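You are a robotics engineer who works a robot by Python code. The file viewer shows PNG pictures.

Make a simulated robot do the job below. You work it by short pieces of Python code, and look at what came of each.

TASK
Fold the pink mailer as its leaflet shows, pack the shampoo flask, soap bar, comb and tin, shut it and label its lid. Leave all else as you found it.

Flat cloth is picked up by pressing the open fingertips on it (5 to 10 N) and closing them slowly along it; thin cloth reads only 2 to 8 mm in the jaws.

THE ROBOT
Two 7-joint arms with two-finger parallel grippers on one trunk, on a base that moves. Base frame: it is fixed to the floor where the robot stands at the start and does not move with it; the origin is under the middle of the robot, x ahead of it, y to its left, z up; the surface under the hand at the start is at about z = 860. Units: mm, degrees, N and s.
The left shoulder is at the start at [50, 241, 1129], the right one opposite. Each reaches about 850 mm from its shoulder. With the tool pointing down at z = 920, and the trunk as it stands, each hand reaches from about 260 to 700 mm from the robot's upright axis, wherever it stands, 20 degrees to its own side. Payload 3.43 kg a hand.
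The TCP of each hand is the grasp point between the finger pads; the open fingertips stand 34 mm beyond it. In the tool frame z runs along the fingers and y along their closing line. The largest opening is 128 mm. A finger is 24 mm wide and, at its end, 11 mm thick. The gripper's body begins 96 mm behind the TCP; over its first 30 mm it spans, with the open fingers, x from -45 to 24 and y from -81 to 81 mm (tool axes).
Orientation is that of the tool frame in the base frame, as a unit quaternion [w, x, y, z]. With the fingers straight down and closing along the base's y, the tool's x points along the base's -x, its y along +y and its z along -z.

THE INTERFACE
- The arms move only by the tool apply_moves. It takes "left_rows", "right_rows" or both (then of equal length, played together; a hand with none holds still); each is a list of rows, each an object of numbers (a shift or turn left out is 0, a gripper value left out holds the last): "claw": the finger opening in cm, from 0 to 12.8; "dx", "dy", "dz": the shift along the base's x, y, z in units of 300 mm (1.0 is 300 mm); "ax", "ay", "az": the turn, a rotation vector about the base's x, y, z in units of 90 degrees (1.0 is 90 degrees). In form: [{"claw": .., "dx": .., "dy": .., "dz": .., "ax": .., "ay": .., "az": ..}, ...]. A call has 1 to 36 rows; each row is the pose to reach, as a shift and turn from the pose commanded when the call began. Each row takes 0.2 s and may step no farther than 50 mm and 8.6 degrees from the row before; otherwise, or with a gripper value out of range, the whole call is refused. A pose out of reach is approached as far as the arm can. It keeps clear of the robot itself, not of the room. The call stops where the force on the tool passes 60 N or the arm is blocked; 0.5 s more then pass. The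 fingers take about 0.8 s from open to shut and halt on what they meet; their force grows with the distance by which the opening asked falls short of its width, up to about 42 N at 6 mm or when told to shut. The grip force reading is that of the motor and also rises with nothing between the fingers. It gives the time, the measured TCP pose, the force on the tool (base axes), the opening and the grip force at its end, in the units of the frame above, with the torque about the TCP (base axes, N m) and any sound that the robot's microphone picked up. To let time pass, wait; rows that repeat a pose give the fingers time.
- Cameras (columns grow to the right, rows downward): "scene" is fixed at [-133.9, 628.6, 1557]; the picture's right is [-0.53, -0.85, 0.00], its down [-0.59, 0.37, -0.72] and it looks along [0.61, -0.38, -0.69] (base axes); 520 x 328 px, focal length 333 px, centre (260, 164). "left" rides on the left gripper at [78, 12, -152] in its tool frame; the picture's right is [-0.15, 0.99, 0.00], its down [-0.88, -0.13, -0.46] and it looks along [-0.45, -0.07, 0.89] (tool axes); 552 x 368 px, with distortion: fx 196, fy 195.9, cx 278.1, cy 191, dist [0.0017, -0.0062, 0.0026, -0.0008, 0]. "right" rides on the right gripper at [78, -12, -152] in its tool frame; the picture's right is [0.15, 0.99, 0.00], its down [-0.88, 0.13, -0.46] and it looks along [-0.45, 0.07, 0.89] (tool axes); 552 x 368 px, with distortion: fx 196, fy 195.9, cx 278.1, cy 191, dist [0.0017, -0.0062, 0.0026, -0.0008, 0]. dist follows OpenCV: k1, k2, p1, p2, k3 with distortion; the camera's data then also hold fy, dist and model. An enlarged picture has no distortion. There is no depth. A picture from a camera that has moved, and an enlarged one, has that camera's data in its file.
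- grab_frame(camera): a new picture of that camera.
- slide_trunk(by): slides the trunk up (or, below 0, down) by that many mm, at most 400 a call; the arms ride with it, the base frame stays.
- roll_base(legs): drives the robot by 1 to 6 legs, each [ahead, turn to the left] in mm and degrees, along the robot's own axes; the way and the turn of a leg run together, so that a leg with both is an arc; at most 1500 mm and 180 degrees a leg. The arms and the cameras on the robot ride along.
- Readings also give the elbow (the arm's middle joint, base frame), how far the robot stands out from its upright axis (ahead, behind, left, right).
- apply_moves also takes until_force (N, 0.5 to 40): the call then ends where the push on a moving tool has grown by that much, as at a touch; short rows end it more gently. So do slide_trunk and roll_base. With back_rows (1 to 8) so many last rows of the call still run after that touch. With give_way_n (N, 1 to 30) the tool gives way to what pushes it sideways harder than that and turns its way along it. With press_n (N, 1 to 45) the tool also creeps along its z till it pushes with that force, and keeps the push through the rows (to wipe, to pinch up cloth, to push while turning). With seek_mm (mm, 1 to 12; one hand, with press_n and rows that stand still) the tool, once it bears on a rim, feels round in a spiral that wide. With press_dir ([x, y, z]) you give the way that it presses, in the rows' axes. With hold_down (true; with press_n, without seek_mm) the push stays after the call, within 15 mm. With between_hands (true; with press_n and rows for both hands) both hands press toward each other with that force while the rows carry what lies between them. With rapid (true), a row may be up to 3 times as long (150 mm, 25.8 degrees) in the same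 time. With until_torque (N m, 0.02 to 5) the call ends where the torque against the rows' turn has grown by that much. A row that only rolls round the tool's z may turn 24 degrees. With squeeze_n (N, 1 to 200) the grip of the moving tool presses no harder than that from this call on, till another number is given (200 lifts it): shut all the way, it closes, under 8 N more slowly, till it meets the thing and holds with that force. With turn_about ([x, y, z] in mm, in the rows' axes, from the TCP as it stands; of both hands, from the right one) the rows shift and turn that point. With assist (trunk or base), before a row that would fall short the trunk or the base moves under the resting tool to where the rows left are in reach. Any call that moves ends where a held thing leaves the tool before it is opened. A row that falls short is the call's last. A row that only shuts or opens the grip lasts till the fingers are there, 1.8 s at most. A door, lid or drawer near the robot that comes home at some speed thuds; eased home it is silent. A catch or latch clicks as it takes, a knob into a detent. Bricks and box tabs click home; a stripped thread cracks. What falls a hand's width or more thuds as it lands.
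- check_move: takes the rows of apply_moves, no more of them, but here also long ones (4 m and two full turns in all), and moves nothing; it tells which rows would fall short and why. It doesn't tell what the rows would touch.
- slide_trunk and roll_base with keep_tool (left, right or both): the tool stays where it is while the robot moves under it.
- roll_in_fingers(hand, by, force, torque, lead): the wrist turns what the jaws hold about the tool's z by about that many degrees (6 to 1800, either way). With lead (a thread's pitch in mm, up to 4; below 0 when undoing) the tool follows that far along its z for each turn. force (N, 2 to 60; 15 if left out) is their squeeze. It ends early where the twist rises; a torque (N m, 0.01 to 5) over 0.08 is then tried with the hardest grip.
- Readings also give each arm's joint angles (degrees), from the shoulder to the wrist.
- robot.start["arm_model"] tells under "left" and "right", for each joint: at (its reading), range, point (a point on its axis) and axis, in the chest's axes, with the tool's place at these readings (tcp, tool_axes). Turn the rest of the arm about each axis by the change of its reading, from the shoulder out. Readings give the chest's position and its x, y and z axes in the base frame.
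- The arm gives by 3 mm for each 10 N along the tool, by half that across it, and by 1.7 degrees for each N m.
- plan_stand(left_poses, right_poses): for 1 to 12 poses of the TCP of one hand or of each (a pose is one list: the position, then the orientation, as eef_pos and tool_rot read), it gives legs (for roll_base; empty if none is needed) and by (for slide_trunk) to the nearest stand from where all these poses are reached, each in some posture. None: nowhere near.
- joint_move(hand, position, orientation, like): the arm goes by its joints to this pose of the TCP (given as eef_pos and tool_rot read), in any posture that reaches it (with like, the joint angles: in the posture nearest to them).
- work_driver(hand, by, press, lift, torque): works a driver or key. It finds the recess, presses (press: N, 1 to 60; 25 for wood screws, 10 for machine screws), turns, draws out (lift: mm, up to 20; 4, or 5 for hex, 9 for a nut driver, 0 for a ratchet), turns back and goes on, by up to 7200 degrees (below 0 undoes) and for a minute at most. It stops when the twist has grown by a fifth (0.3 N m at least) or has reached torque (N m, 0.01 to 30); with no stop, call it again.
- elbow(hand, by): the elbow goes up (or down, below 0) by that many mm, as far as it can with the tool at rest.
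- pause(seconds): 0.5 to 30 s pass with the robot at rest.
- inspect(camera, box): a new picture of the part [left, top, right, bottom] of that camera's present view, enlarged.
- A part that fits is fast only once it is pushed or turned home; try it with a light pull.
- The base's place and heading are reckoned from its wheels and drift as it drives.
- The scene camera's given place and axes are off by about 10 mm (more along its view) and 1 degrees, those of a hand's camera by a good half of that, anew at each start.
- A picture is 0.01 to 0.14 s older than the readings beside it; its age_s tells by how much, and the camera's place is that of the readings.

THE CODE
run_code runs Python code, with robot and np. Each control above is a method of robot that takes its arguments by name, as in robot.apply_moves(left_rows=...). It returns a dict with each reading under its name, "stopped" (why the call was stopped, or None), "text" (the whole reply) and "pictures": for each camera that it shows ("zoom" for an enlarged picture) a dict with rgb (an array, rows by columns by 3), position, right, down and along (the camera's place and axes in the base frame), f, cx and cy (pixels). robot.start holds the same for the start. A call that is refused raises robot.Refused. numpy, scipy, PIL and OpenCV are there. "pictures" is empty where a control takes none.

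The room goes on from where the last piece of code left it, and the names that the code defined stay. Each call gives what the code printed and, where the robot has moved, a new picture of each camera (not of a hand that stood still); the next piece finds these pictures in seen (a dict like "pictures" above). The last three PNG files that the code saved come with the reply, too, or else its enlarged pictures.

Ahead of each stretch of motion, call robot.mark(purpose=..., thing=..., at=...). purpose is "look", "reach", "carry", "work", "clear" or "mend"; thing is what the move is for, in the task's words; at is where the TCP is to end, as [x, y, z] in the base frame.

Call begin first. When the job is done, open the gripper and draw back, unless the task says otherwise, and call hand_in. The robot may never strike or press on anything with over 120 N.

Request:
begin()

```text
The code runs in /workdir/runs/start0.
t: 0.0
left_eef_pos: [443.3, 445.8, 1068.0]
left_tool_rot: [0.0, -0.001, 1.0, 0.0]
left_force: [-0.9, -0.1, 0.1]
left_ft_torque: [-0.01, -0.03, 0.03]
left_finger_gap: 128.2
left_gripper_force: 0.1
left_joint angles: [-29.0, 122.3, 34.7, 85.0, 117.7, -93.7, 13.3]
left_elbow: [149.6, 497.0, 1271.7]
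right_eef_pos: [440.4, -16.1, 1026.0]
right_tool_rot: [0.0, 0.0, 1.0, 0.0]
right_force: [0.5, 0.5, -0.5]
right_ft_torque: [-0.01, 0.0, -0.02]
right_finger_gap: 128.0
right_gripper_force: 0.0
right_joint angles: [89.6, 10.0, -64.7, 87.3, 88.2, -115.2, 76.8]
right_elbow: [361.1, -276.8, 1134.5]
trunk travel left (down, up): [-300.0, 101.0]
robot x, y, heading: [-0.4, -0.2, 0.1]
stands out: [489.0, 280.0, 565.0, 343.0]
chest position: [-1.3, 0.3, 1129.0]
chest axes: [[1.0, 0.0, 0.0], [0.0, 1.0, 0.0], [0.0, 0.0, 1.0]]
at 0 s; pictures: scene, right, left
```

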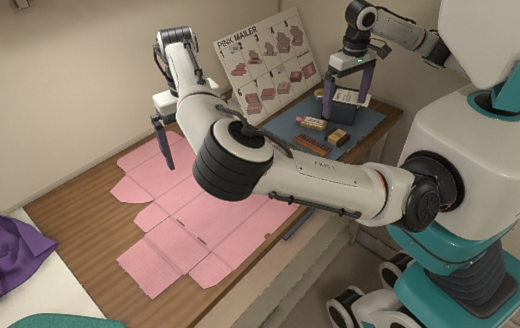

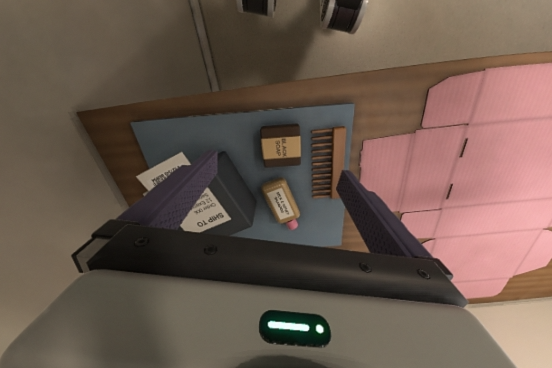

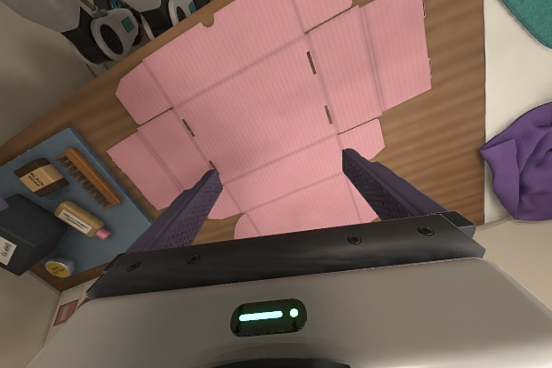

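```python
import pprint
print({k:(v if k!='pictures' else list(v.keys())) for k,v in robot.start.items() if k not in('text',)})
r=robot.inspect(camera='scene',box=[205,0,335,130])
r2=robot.inspect(camera='scene',box=[260,70,400,175])
print(r.keys(), r['pictures']['zoom']['rgb'].shape)
```

```text
{'stopped': None, 't': 0.0, 'left_eef_pos': [443.3, 445.8, 1068.0], 'left_tool_rot': [0.0, -0.001, 1.0, 0.0], 'left_force': [-0.9, -0.1, 0.1], 'left_ft_torque': [-0.01, -0.03, 0.03], 'left_finger_gap': 128.2, 'left_gripper_force': 0.1, 'left_joint angles': [-29.0, 122.3, 34.7, 85.0, 117.7, -93.7, 13.3], 'left_elbow': [149.6, 497.0, 1271.7], 'right_eef_pos': [440.4, -16.1, 1026.0], 'right_tool_rot': [0.0, 0.0, 1.0, 0.0], 'right_force': [0.5, 0.5, -0.5], 'right_ft_torque': [-0.01, 0.0, -0.02], 'right_finger_gap': 128.0, 'right_gripper_force': 0.0, 'right_joint angles': [89.6, 10.0, -64.7, 87.3, 88.2, -115.2, 76.8], 'right_elbow': [361.1, -276.8, 1134.5], 'trunk travel left (down, up)': [-300.0, 101.0], 'robot x, y, heading': [-0.4, -0.2, 0.1], 'stands out': [489.0, 280.0, 565.0, 343.0], 'chest position': [-1.3, 0.3, 1129.0], 'chest axes': [[1.0, 0.0, 0.0], [0.0, 1.0, 0.0], [0.0, 0.0, 1.0]], 'pictures': ['scene', 'right', 'left'], 'arm_model': {'left': {'at': [-28.98, 122.32, 34.73, 84.96, 117.68, -93.66, 13.33], 'range': [[-66.0, 170.0], [-23.0, 147.0], [-147.0, 147.0], [2.0, 144.0], [-164.0, 164.0], [-115.0, 115.0], [-172.0, 172.0]], 'point': [[50.0, 176.8, 0.0], [50.0, 241.2, 0.0], [74.1, 319.7, 43.5], [149.3, 497.0, 145.4], [246.1, 492.4, 160.9], [444.2, 445.7, 173.9], [444.2, 445.7, 118.9]], 'axis': [[0.0, -1.0, 0.0], [0.8748, 0.0, -0.4844], [-0.259, -0.8451, -0.4677], [0.1619, 0.4394, -0.8836], [-0.9713, 0.2291, -0.0641], [-0.2295, -0.9733, -0.0003], [-0.0003, -0.0002, 1.0]],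 'slides': [False, False, False, False, False, False, False], 'tcp': [444.3, 445.8, -62.1], 'tool_axes': [[-1.0, -0.001, -0.0003], [-0.001, 1.0, 0.0002], [0.0003, 0.0002, -1.0]]}, 'right': {'at': [89.55, 9.97, -64.7, 87.26, 88.22, -115.17, 76.78], 'range': [[-66.0, 170.0], [-23.0, 147.0], [-147.0, 147.0], [2.0, 144.0], [-164.0, 164.0], [-115.0, 115.0], [-172.0, 172.0]], 'point': [[50.0, -176.7, 0.0], [50.0, -241.1, 0.0], [141.6, -257.3, -0.7], [358.5, -277.0, 6.1], [397.9, -196.7, 46.4], [440.1, -17.0, 133.1], [440.1, -17.0, 78.1]], 'axis': [[0.0, -1.0, 0.0], [-0.0078, 0.0, -1.0], [0.9849, -0.1732, -0.0077], [-0.0669, -0.4209, 0.9047], [0.2069, 0.8811, 0.4252], [0.9735, -0.2286, 0.0], [0.0, -0.0001, -1.0]], 'slides': [False, False, False, False, False, False, False], 'tcp': [440.1, -17.0, -102.9], 'tool_axes': [[-1.0, -0.0001, 0.0], [-0.0001, 1.0, -0.0001], [0.0, -0.0001, -1.0]]}}}
dict_keys(['stopped', 'text', '2.52 times; it has an f, cx and cy of its own', 'pictures']) (328, 520, 3)
at 0 s; pictures: 002_zoom.png, 003_zoom.png
```

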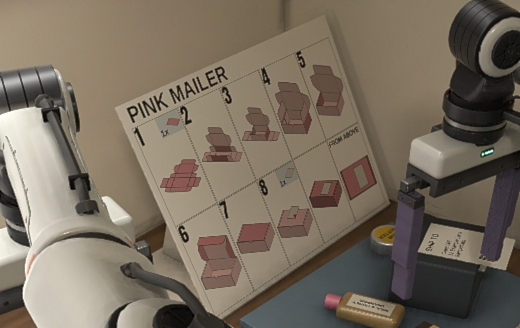

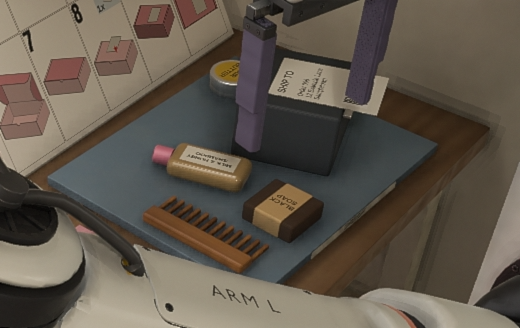

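```python
from PIL import Image
import cv2
def save(a,n,s=1):
    im=Image.fromarray(a)
    if s!=1: im=im.resize((int(im.width*s),int(im.height*s)),Image.LANCZOS)
    im.save(n)
def zoom(cam,box,n=None,s=2):
    r=robot.inspect(camera=cam,box=box)
    p=r['pictures']['zoom']
    if n: save(p['rgb'],n,s)
    return p
p=zoom('scene',[222,32,282,90],'a.png',2.5)
p=zoom('scene',[255,12,315,68],'b.png',2.5)
p=zoom('scene',[236,72,296,126],'c.png',2.5)
```

```text
at 0 s; pictures: a.png, b.png, c.png
```

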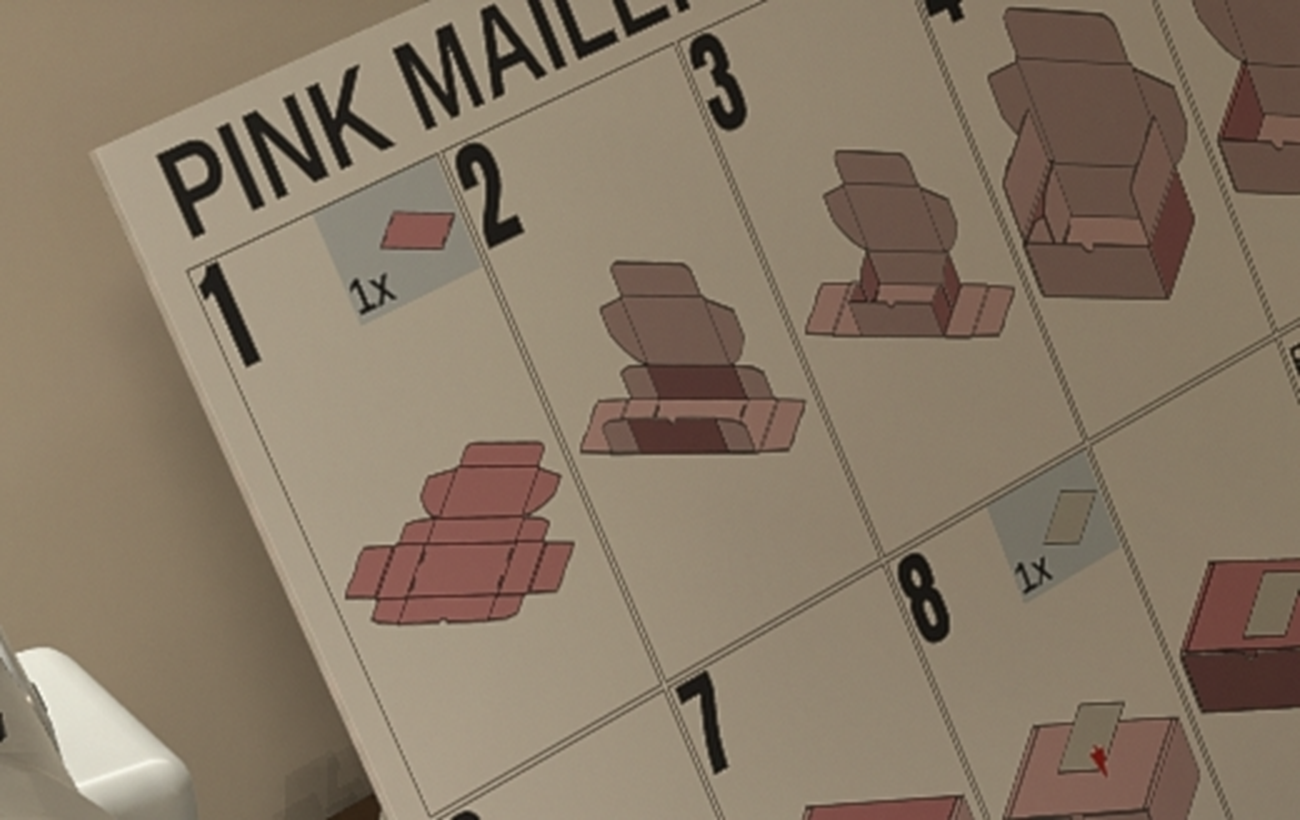

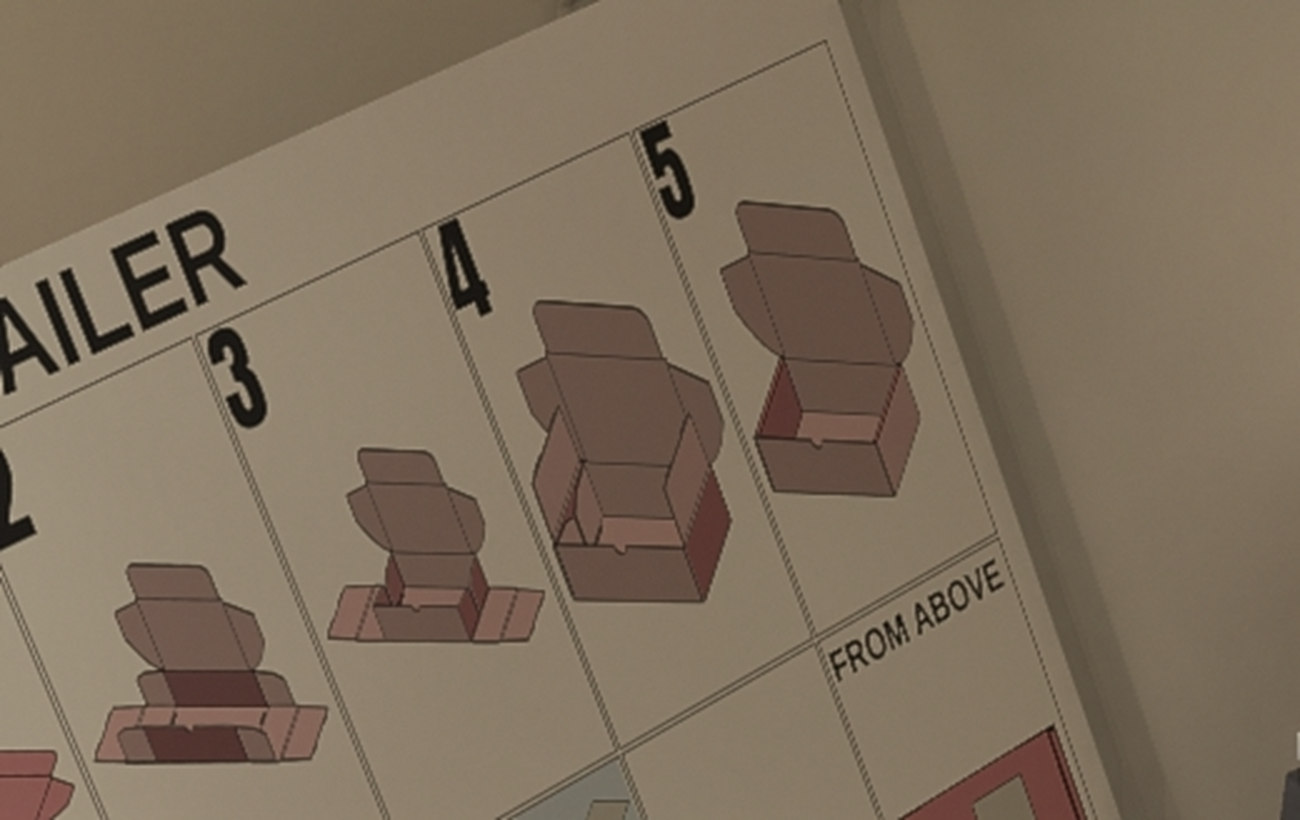

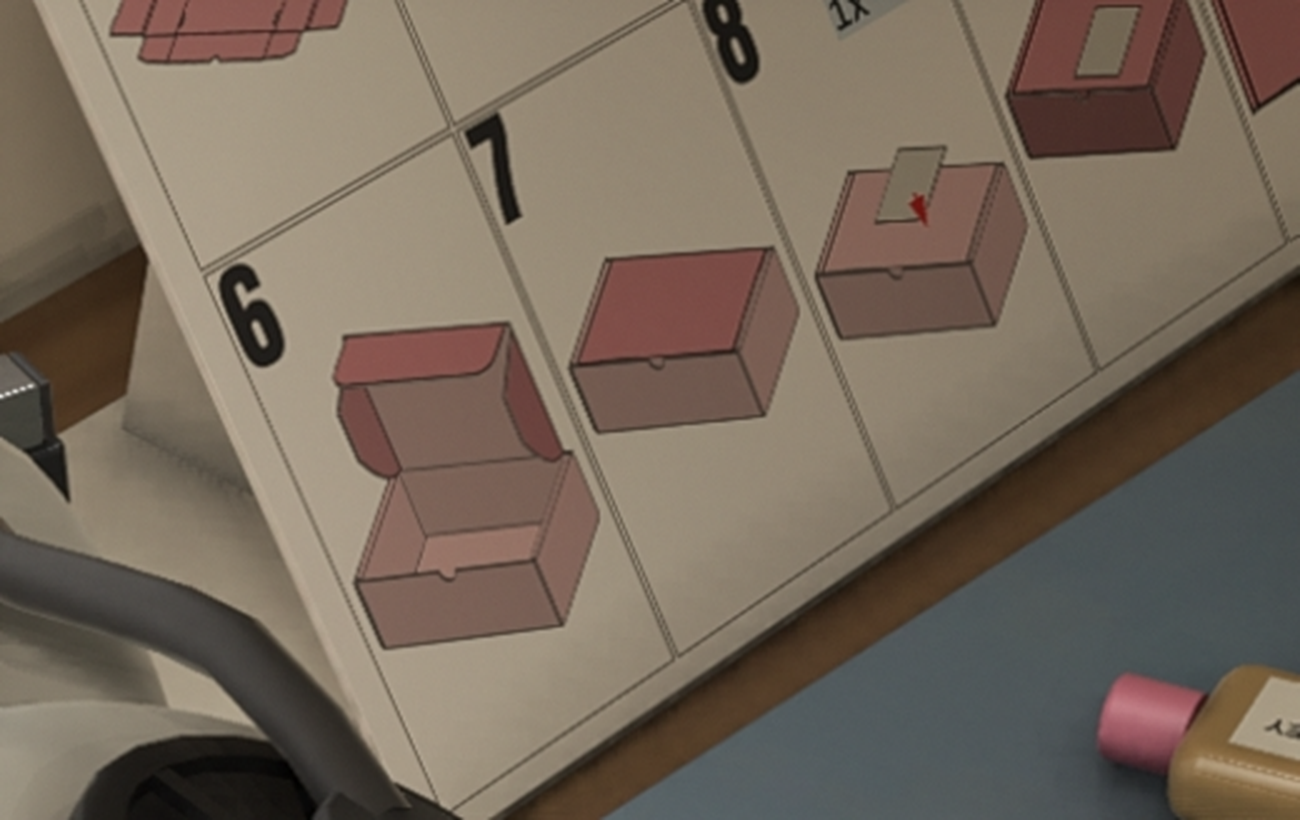

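```python
p=zoom('scene',[270,50,325,100],'a.png',2.5)
p=zoom('left',[90,0,460,245],'b.png',2.5)
p=zoom('right',[110,80,380,260],'c.png',2.5)
```

```text
at 0 s; pictures: a.png, b.png, c.png
```

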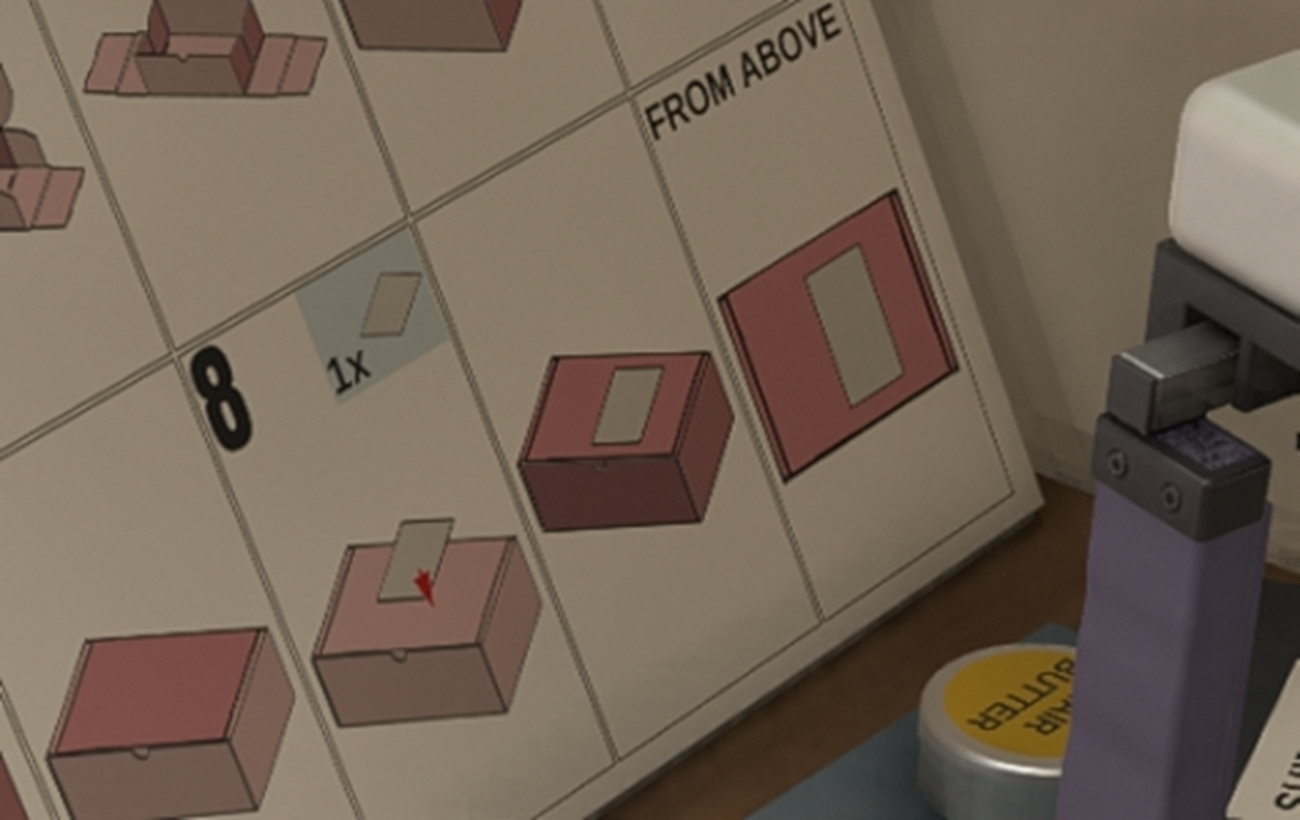

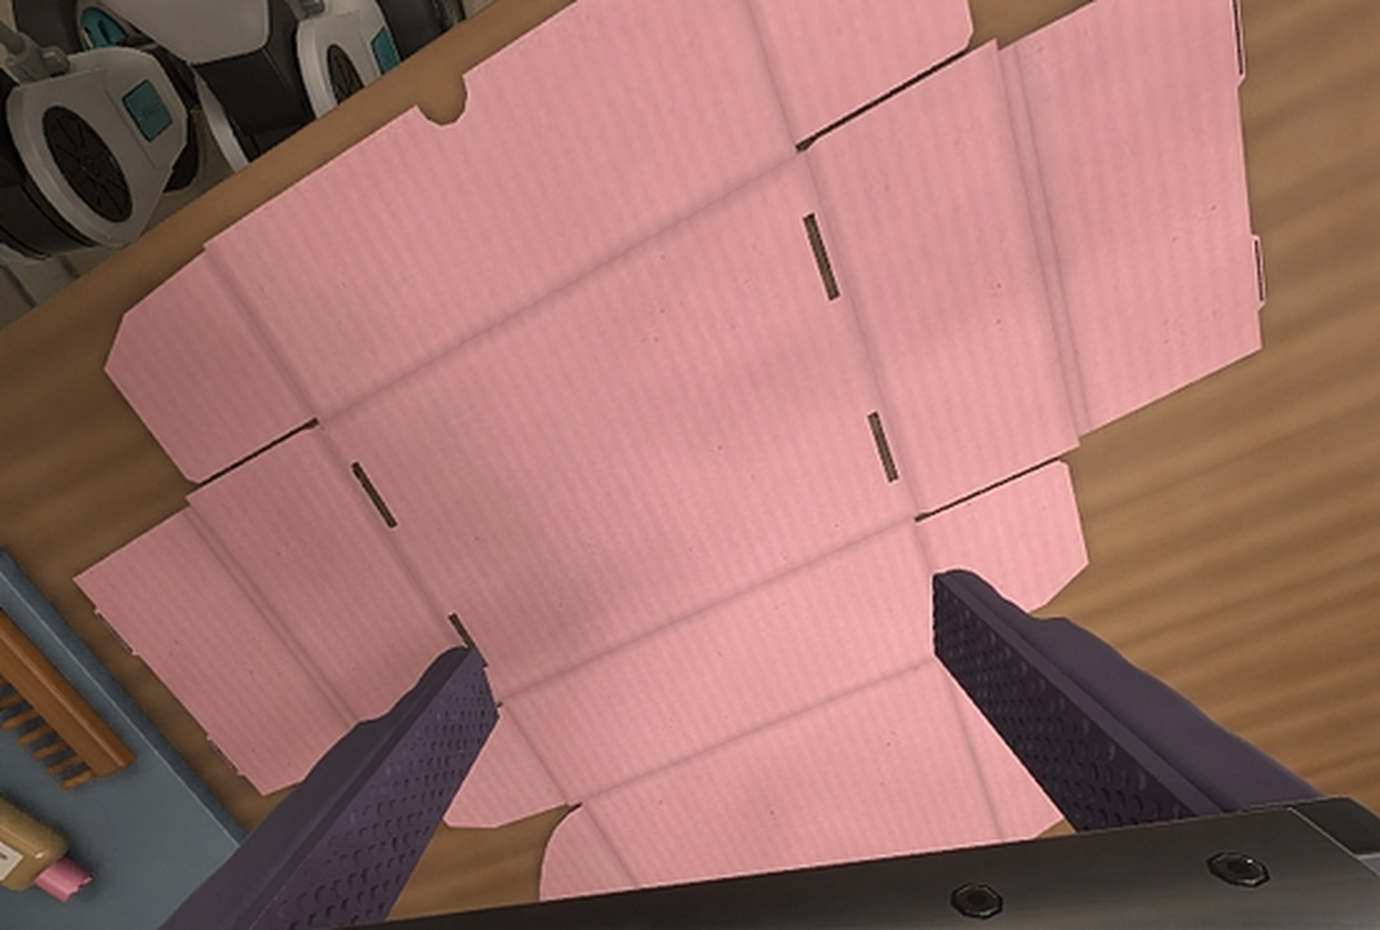

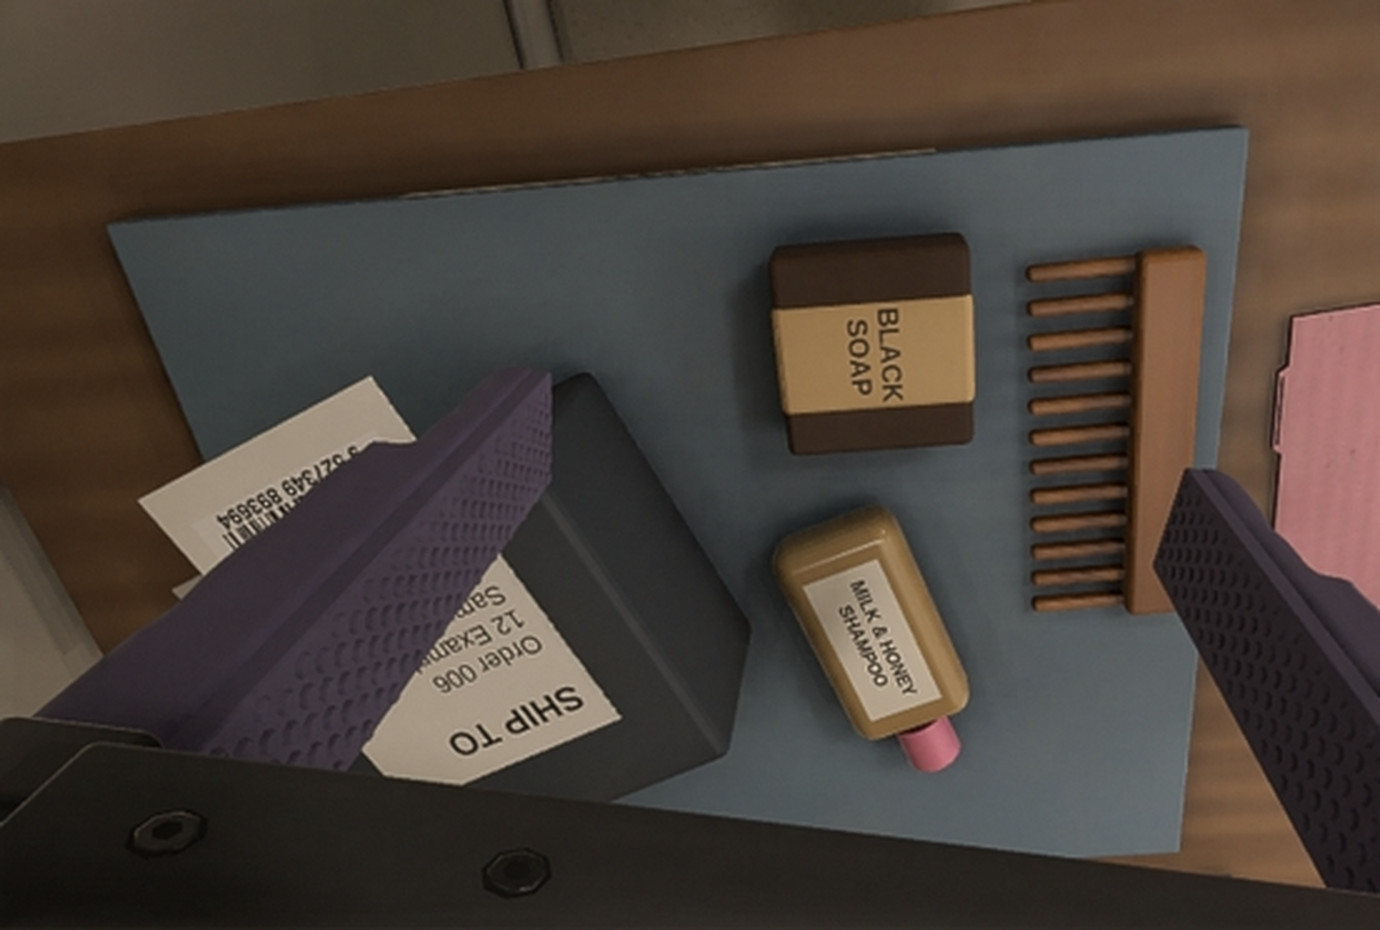

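```python
P0=robot.start['pictures']
for k,v in P0.items(): print(k,{a:(b if a!='rgb' else b.shape) for a,b in v.items()})
print({a:(b if a!='rgb' else b.shape) for a,b in p.items()})
def cam(p):
    return np.array(p['position'],float),np.array([p['right'],p['down'],p['along']],float)
def proj(p,X):
    C,R=cam(p); X=np.asarray(X,float); q=(X-C)@R.T
    x=q[...,0]/q[...,2]; y=q[...,1]/q[...,2]
    d=p.get('dist')
    if d is not None:
        k1,k2,p1,p2,k3=d; r2=x*x+y*y; f=1+k1*r2+k2*r2**2+k3*r2**3
        x,y=x*f+2*p1*x*y+p2*(r2+2*x*x), y*f+p1*(r2+2*y*y)+2*p2*x*y
    return np.stack([p['f']*x+p['cx'],p.get('fy',p['f'])*y+p['cy']],-1)
def ray(p,u,v):
    C,R=cam(p)
    x=(u-p['cx'])/p['f']; y=(v-p['cy'])/p.get('fy',p['f'])
    d=p.get('dist')
    if d is not None:
        K=np.array([[p['f'],0,p['cx']],[0,p.get('fy',p['f']),p['cy']],[0,0,1]],float)
        x,y=cv2.undistortPoints(np.array([[[u,v]]],float),K,np.array(d,float))[0,0]
    w=np.array([x,y,1.])@R
    return C,w/np.linalg.norm(w)
def hit(p,u,v,z):
    C,w=ray(p,u,v); return C+w*(z-C[2])/w[2]
def ortho(p,z,xr,yr,s=2.0,grid=50,name=None):
    # image: up = +x, left = +y
    H=int((xr[1]-xr[0])*s); W=int((yr[1]-yr[0])*s)
    xs=xr[1]-(np.arange(H)+.5)/s; ys=yr[1]-(np.arange(W)+.5)/s
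    X=np.stack(list(np.meshgrid(xs,ys,indexing='ij'))+[np.full((H,W),z)],-1)
    uv=proj(p,X).astype(np.float32)
    im=cv2.remap(p['rgb'],uv[...,0],uv[...,1],cv2.INTER_CUBIC)
    im=np.ascontiguousarray(im)
    if grid:
        ov=im.copy()
        for x in range(int(np.ceil(xr[0]/grid)*grid),int(xr[1])+1,grid):
            r=int((xr[1]-x)*s); cv2.line(ov,(0,r),(W,r),(0,255,255),1); cv2.putText(im,str(x),(2,r-2),0,.45,(255,255,0),1)
        for y in range(int(np.ceil(yr[0]/grid)*grid),int(yr[1])+1,grid):
            c=int((yr[1]-y)*s); cv2.line(ov,(c,0),(c,H),(0,255,255),1); cv2.putText(im,str(y),(c+2,12),0,.45,(255,255,0),1)
        im=cv2.addWeighted(im,.75,ov,.25,0)
    if name: Image.fromarray(im).save(name)
    return im
zl=zoom('left',[60,0,470,273]); zs=zoom('scene',[90,110,320,310]); zr=zoom('right',[200,0,552,300])
ortho(zl,862,(200,800),(0,750),1.7,name='a.png')
ortho(zs,862,(200,800),(0,750),1.7,name='b.png')
ortho(P0['right'],862,(200,800),(-350,500),1.5,name='c.png');
```

```text
scene {'position': array([-133.9,  628.6, 1557. ]), 'right': array([-0.5289, -0.8487,  0.    ]), 'down': array([-0.5865,  0.3655, -0.7228]), 'along': array([ 0.6134, -0.3822, -0.6911]), 'f': 333.4, 'cx': 260.0, 'cy': 164.0, 'age_s': 0.121, 'rgb': (328, 520, 3)}
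right {'position': array([ 362. ,  -28.4, 1177.8]), 'right': array([-1.469e-01,  9.891e-01, -2.000e-04]), 'down': array([0.8809, 0.1308, 0.4548]), 'along': array([ 0.45  ,  0.0666, -0.8905]), 'f': 196.0, 'cx': 278.1, 'cy': 191.0, 'fy': 195.9, 'dist': array([ 0.0017, -0.0062,  0.0026, -0.0008,  0.    ]), 'model': 'radial', 'age_s': 0.132, 'rgb': (368, 552, 3)}
left {'position': array([ 366.3,  456.4, 1220.3]), 'right': array([ 0.1458,  0.9893, -0.0015]), 'down': array([ 0.8801, -0.1291,  0.457 ]), 'along': array([ 0.4519, -0.0681, -0.8895]), 'f': 196.0, 'cx': 278.1, 'cy': 191.0, 'fy': 195.9, 'dist': array([ 0.0017, -0.0062,  0.0026, -0.0008,  0.    ]), 'model': 'radial', 'age_s': 0.132, 'rgb': (368, 552, 3)}
{'position': array([ 362. ,  -28.4, 1177.8]), 'right': array([-1.469e-01,  9.891e-01, -2.000e-04]), 'down': array([0.8809, 0.1308, 0.4548]), 'along': array([ 0.45  ,  0.0666, -0.8905]), 'f': 398.4, 'cx': 343.6, 'cy': 230.3, 'age_s': 0.132, 'rgb': (372, 552, 3)}
at 0 s; pictures: a.png, b.png, c.png
```

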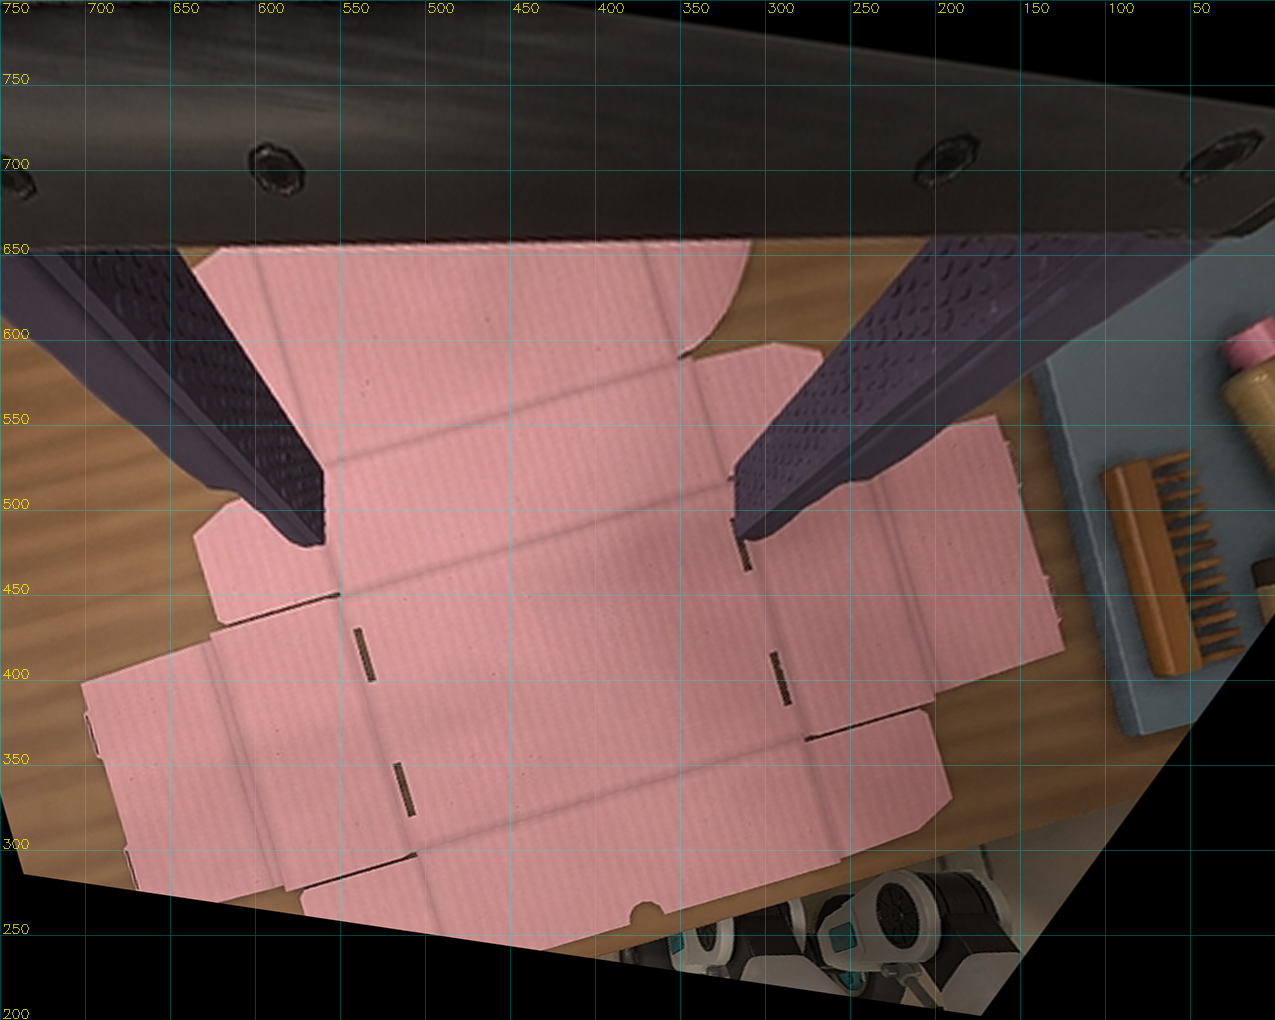

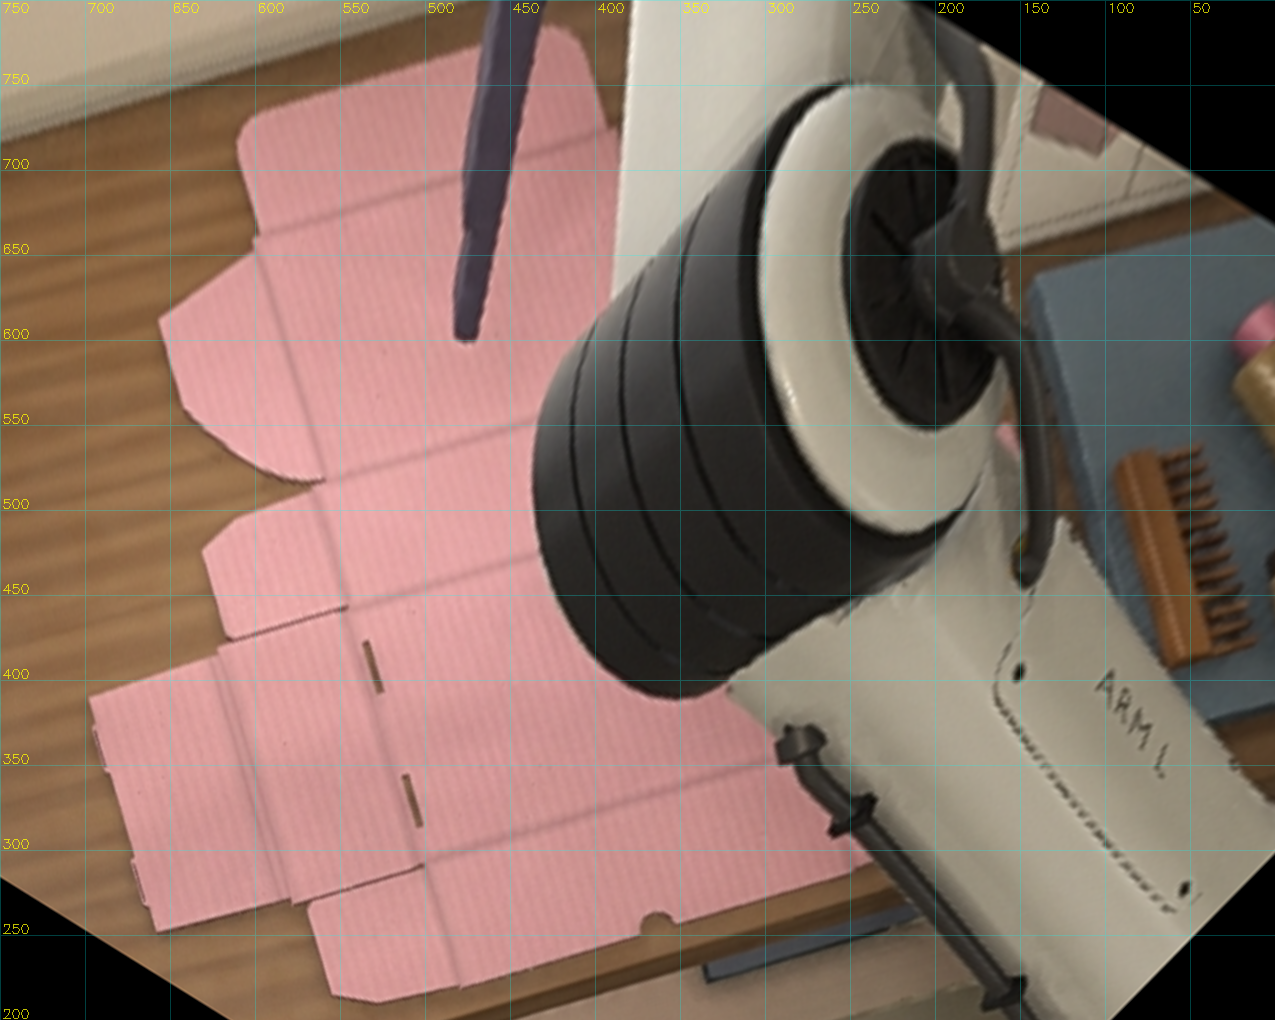

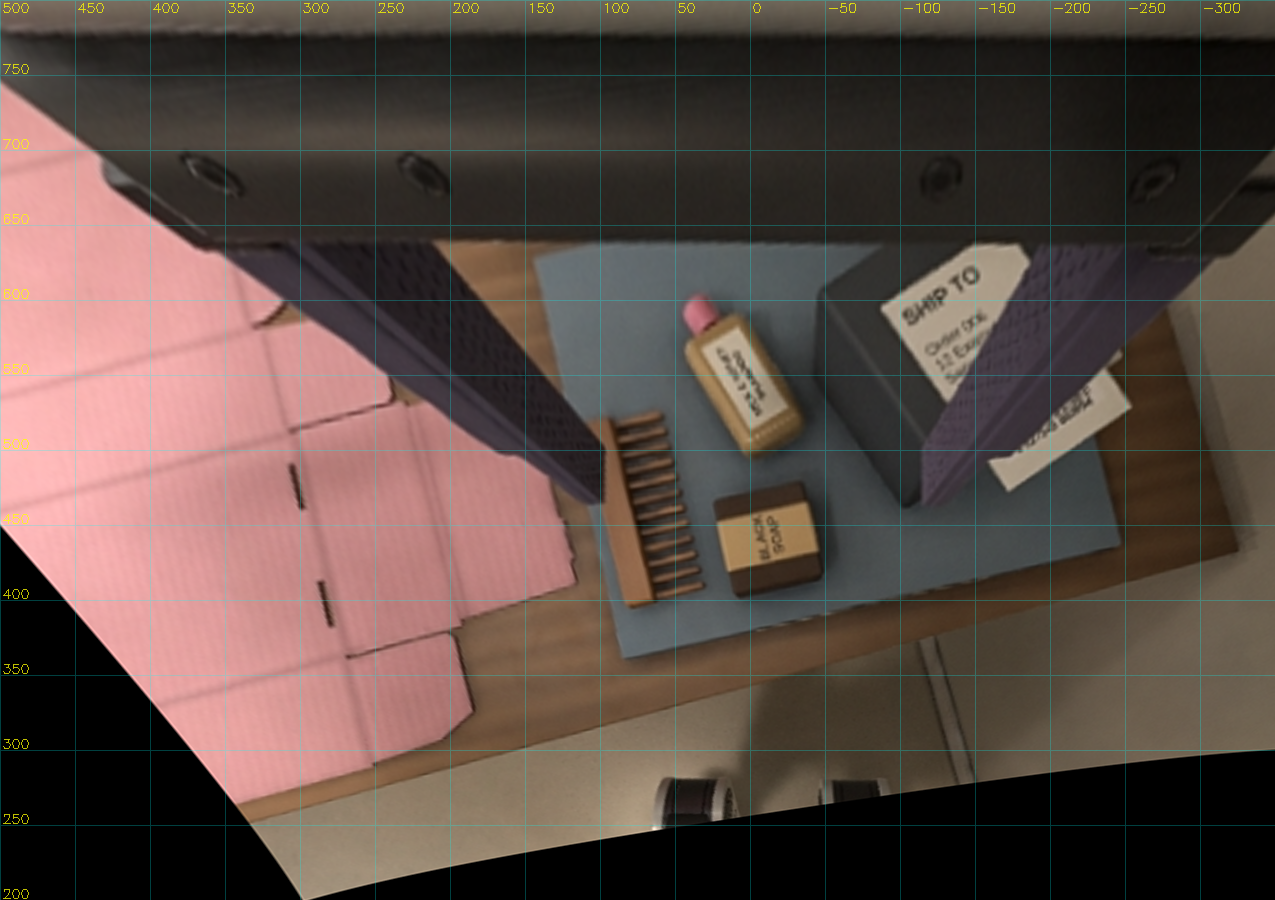

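```python
p=zoom('scene',[0,0,520,328],'a.png',2.6)
p=zoom('left',[0,0,552,368],'b.png',2.5)
p=zoom('scene',[240,150,520,328],'c.png',2.5)
```

```text
at 0 s; pictures: a.png, b.png, c.png
```

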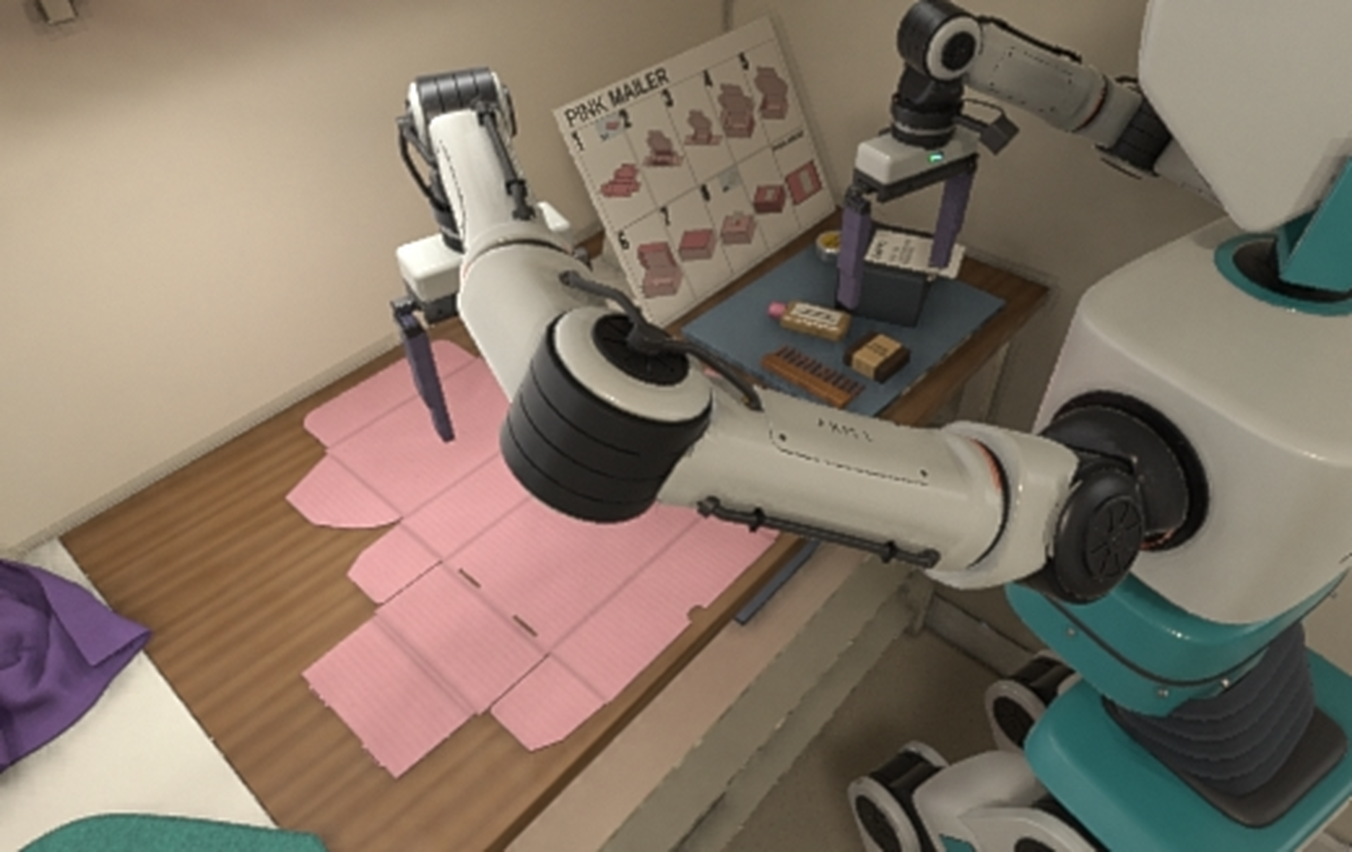

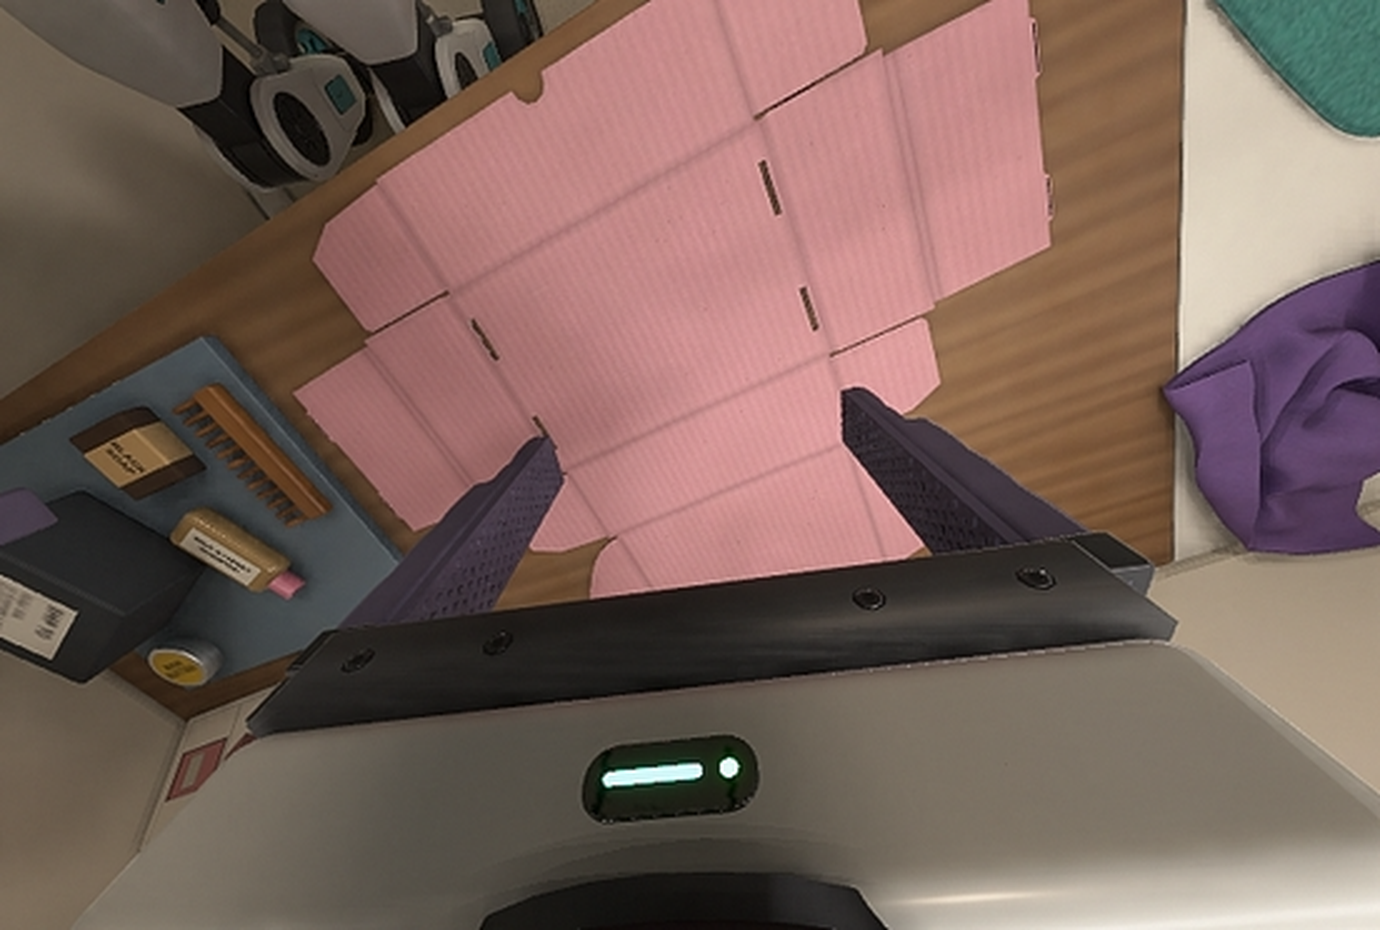

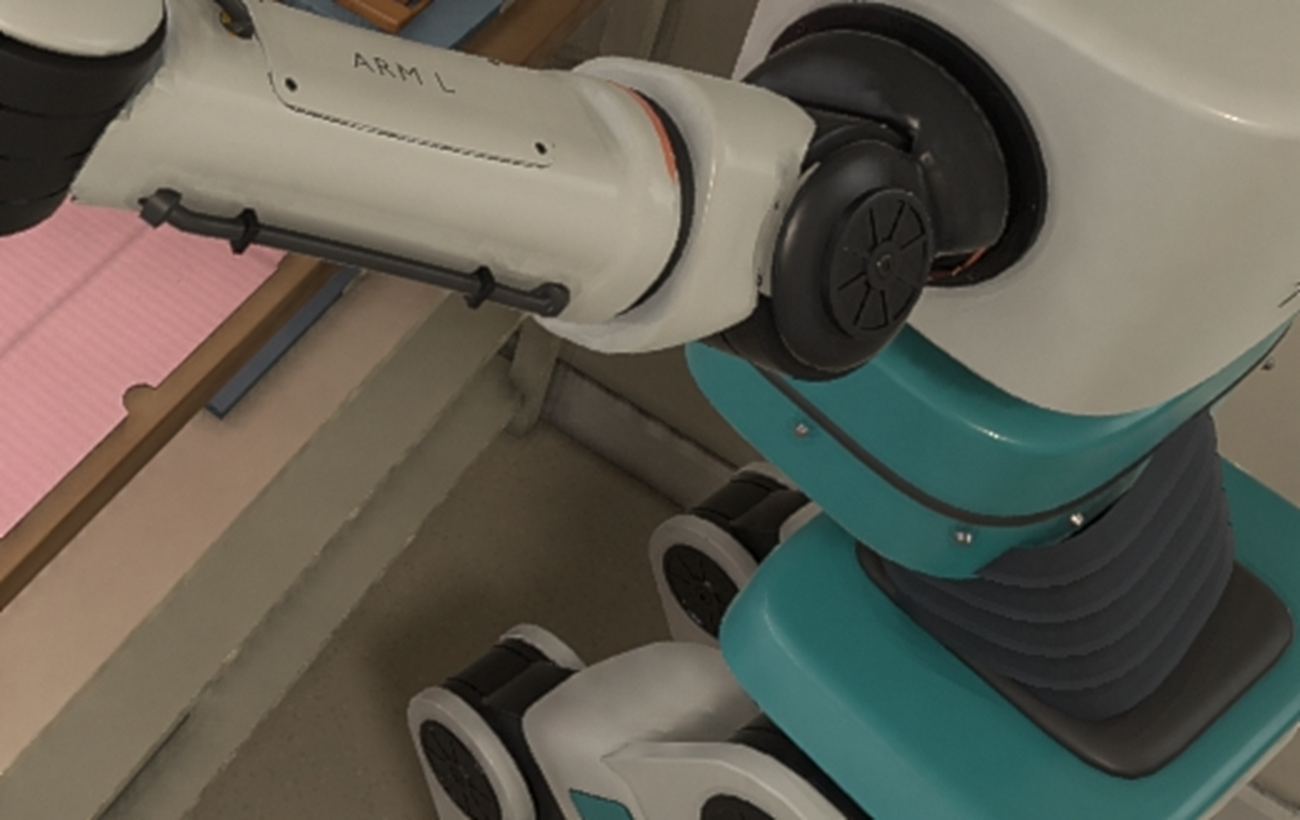

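```python
def Rz(a):
    a=np.radians(a); return np.array([[np.cos(a),-np.sin(a),0],[np.sin(a),np.cos(a),0],[0,0,1.]])
def orthoF(p,O,ang,z,ur,vr,s=2.0,grid=20,name=None,lab=2):
    H=int((ur[1]-ur[0])*s); W=int((vr[1]-vr[0])*s)
    xs=ur[1]-(np.arange(H)+.5)/s; ys=vr[1]-(np.arange(W)+.5)/s
    X=np.stack(list(np.meshgrid(xs,ys,indexing='ij'))+[np.full((H,W),z)],-1)
    X=X@Rz(ang).T+np.array(O)
    uv=proj(p,X).astype(np.float32)
    im=np.ascontiguousarray(cv2.remap(p['rgb'],uv[...,0],uv[...,1],cv2.INTER_CUBIC))
    if grid:
        ov=im.copy()
        for x in range(int(np.ceil(ur[0]/grid)*grid),int(ur[1])+1,grid):
            r=int((ur[1]-x)*s); cv2.line(ov,(0,r),(W,r),(0,255,255),1)
        for y in range(int(np.ceil(vr[0]/grid)*grid),int(vr[1])+1,grid):
            c=int((vr[1]-y)*s); cv2.line(ov,(c,0),(c,H),(0,255,255),1)
        im=cv2.addWeighted(im,.8,ov,.2,0)
        g=grid*lab
        for x in range(int(np.ceil(ur[0]/g)*g),int(ur[1])+1,g): cv2.putText(im,str(x),(2,int((ur[1]-x)*s)+4),0,.45,(255,255,0),1)
        for y in range(int(np.ceil(vr[0]/g)*g),int(vr[1])+1,g): cv2.putText(im,str(y),(int((vr[1]-y)*s)-12,12),0,.45,(255,255,0),1)
    if name: Image.fromarray(im).save(name)
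    return im
O=np.array([407.5,413.0,860]); ANG=16.0
zl1=zoom('left',[250,0,460,150]); zl2=zoom('left',[95,40,320,235])
orthoF(zl1,O,ANG,2,(-170,170),(-20,300),3.4,name='a.png')
orthoF(zl2,O,ANG,2,(-180,180),(-330,20),3.4,name='b.png')
zs=zoom('scene',[100,115,270,300])
orthoF(zs,O+[-8,-4,0],ANG,2,(-190,440),(-200,420),1.9,name='c.png');
```

```text
at 0 s; pictures: a.png, b.png, c.png
```

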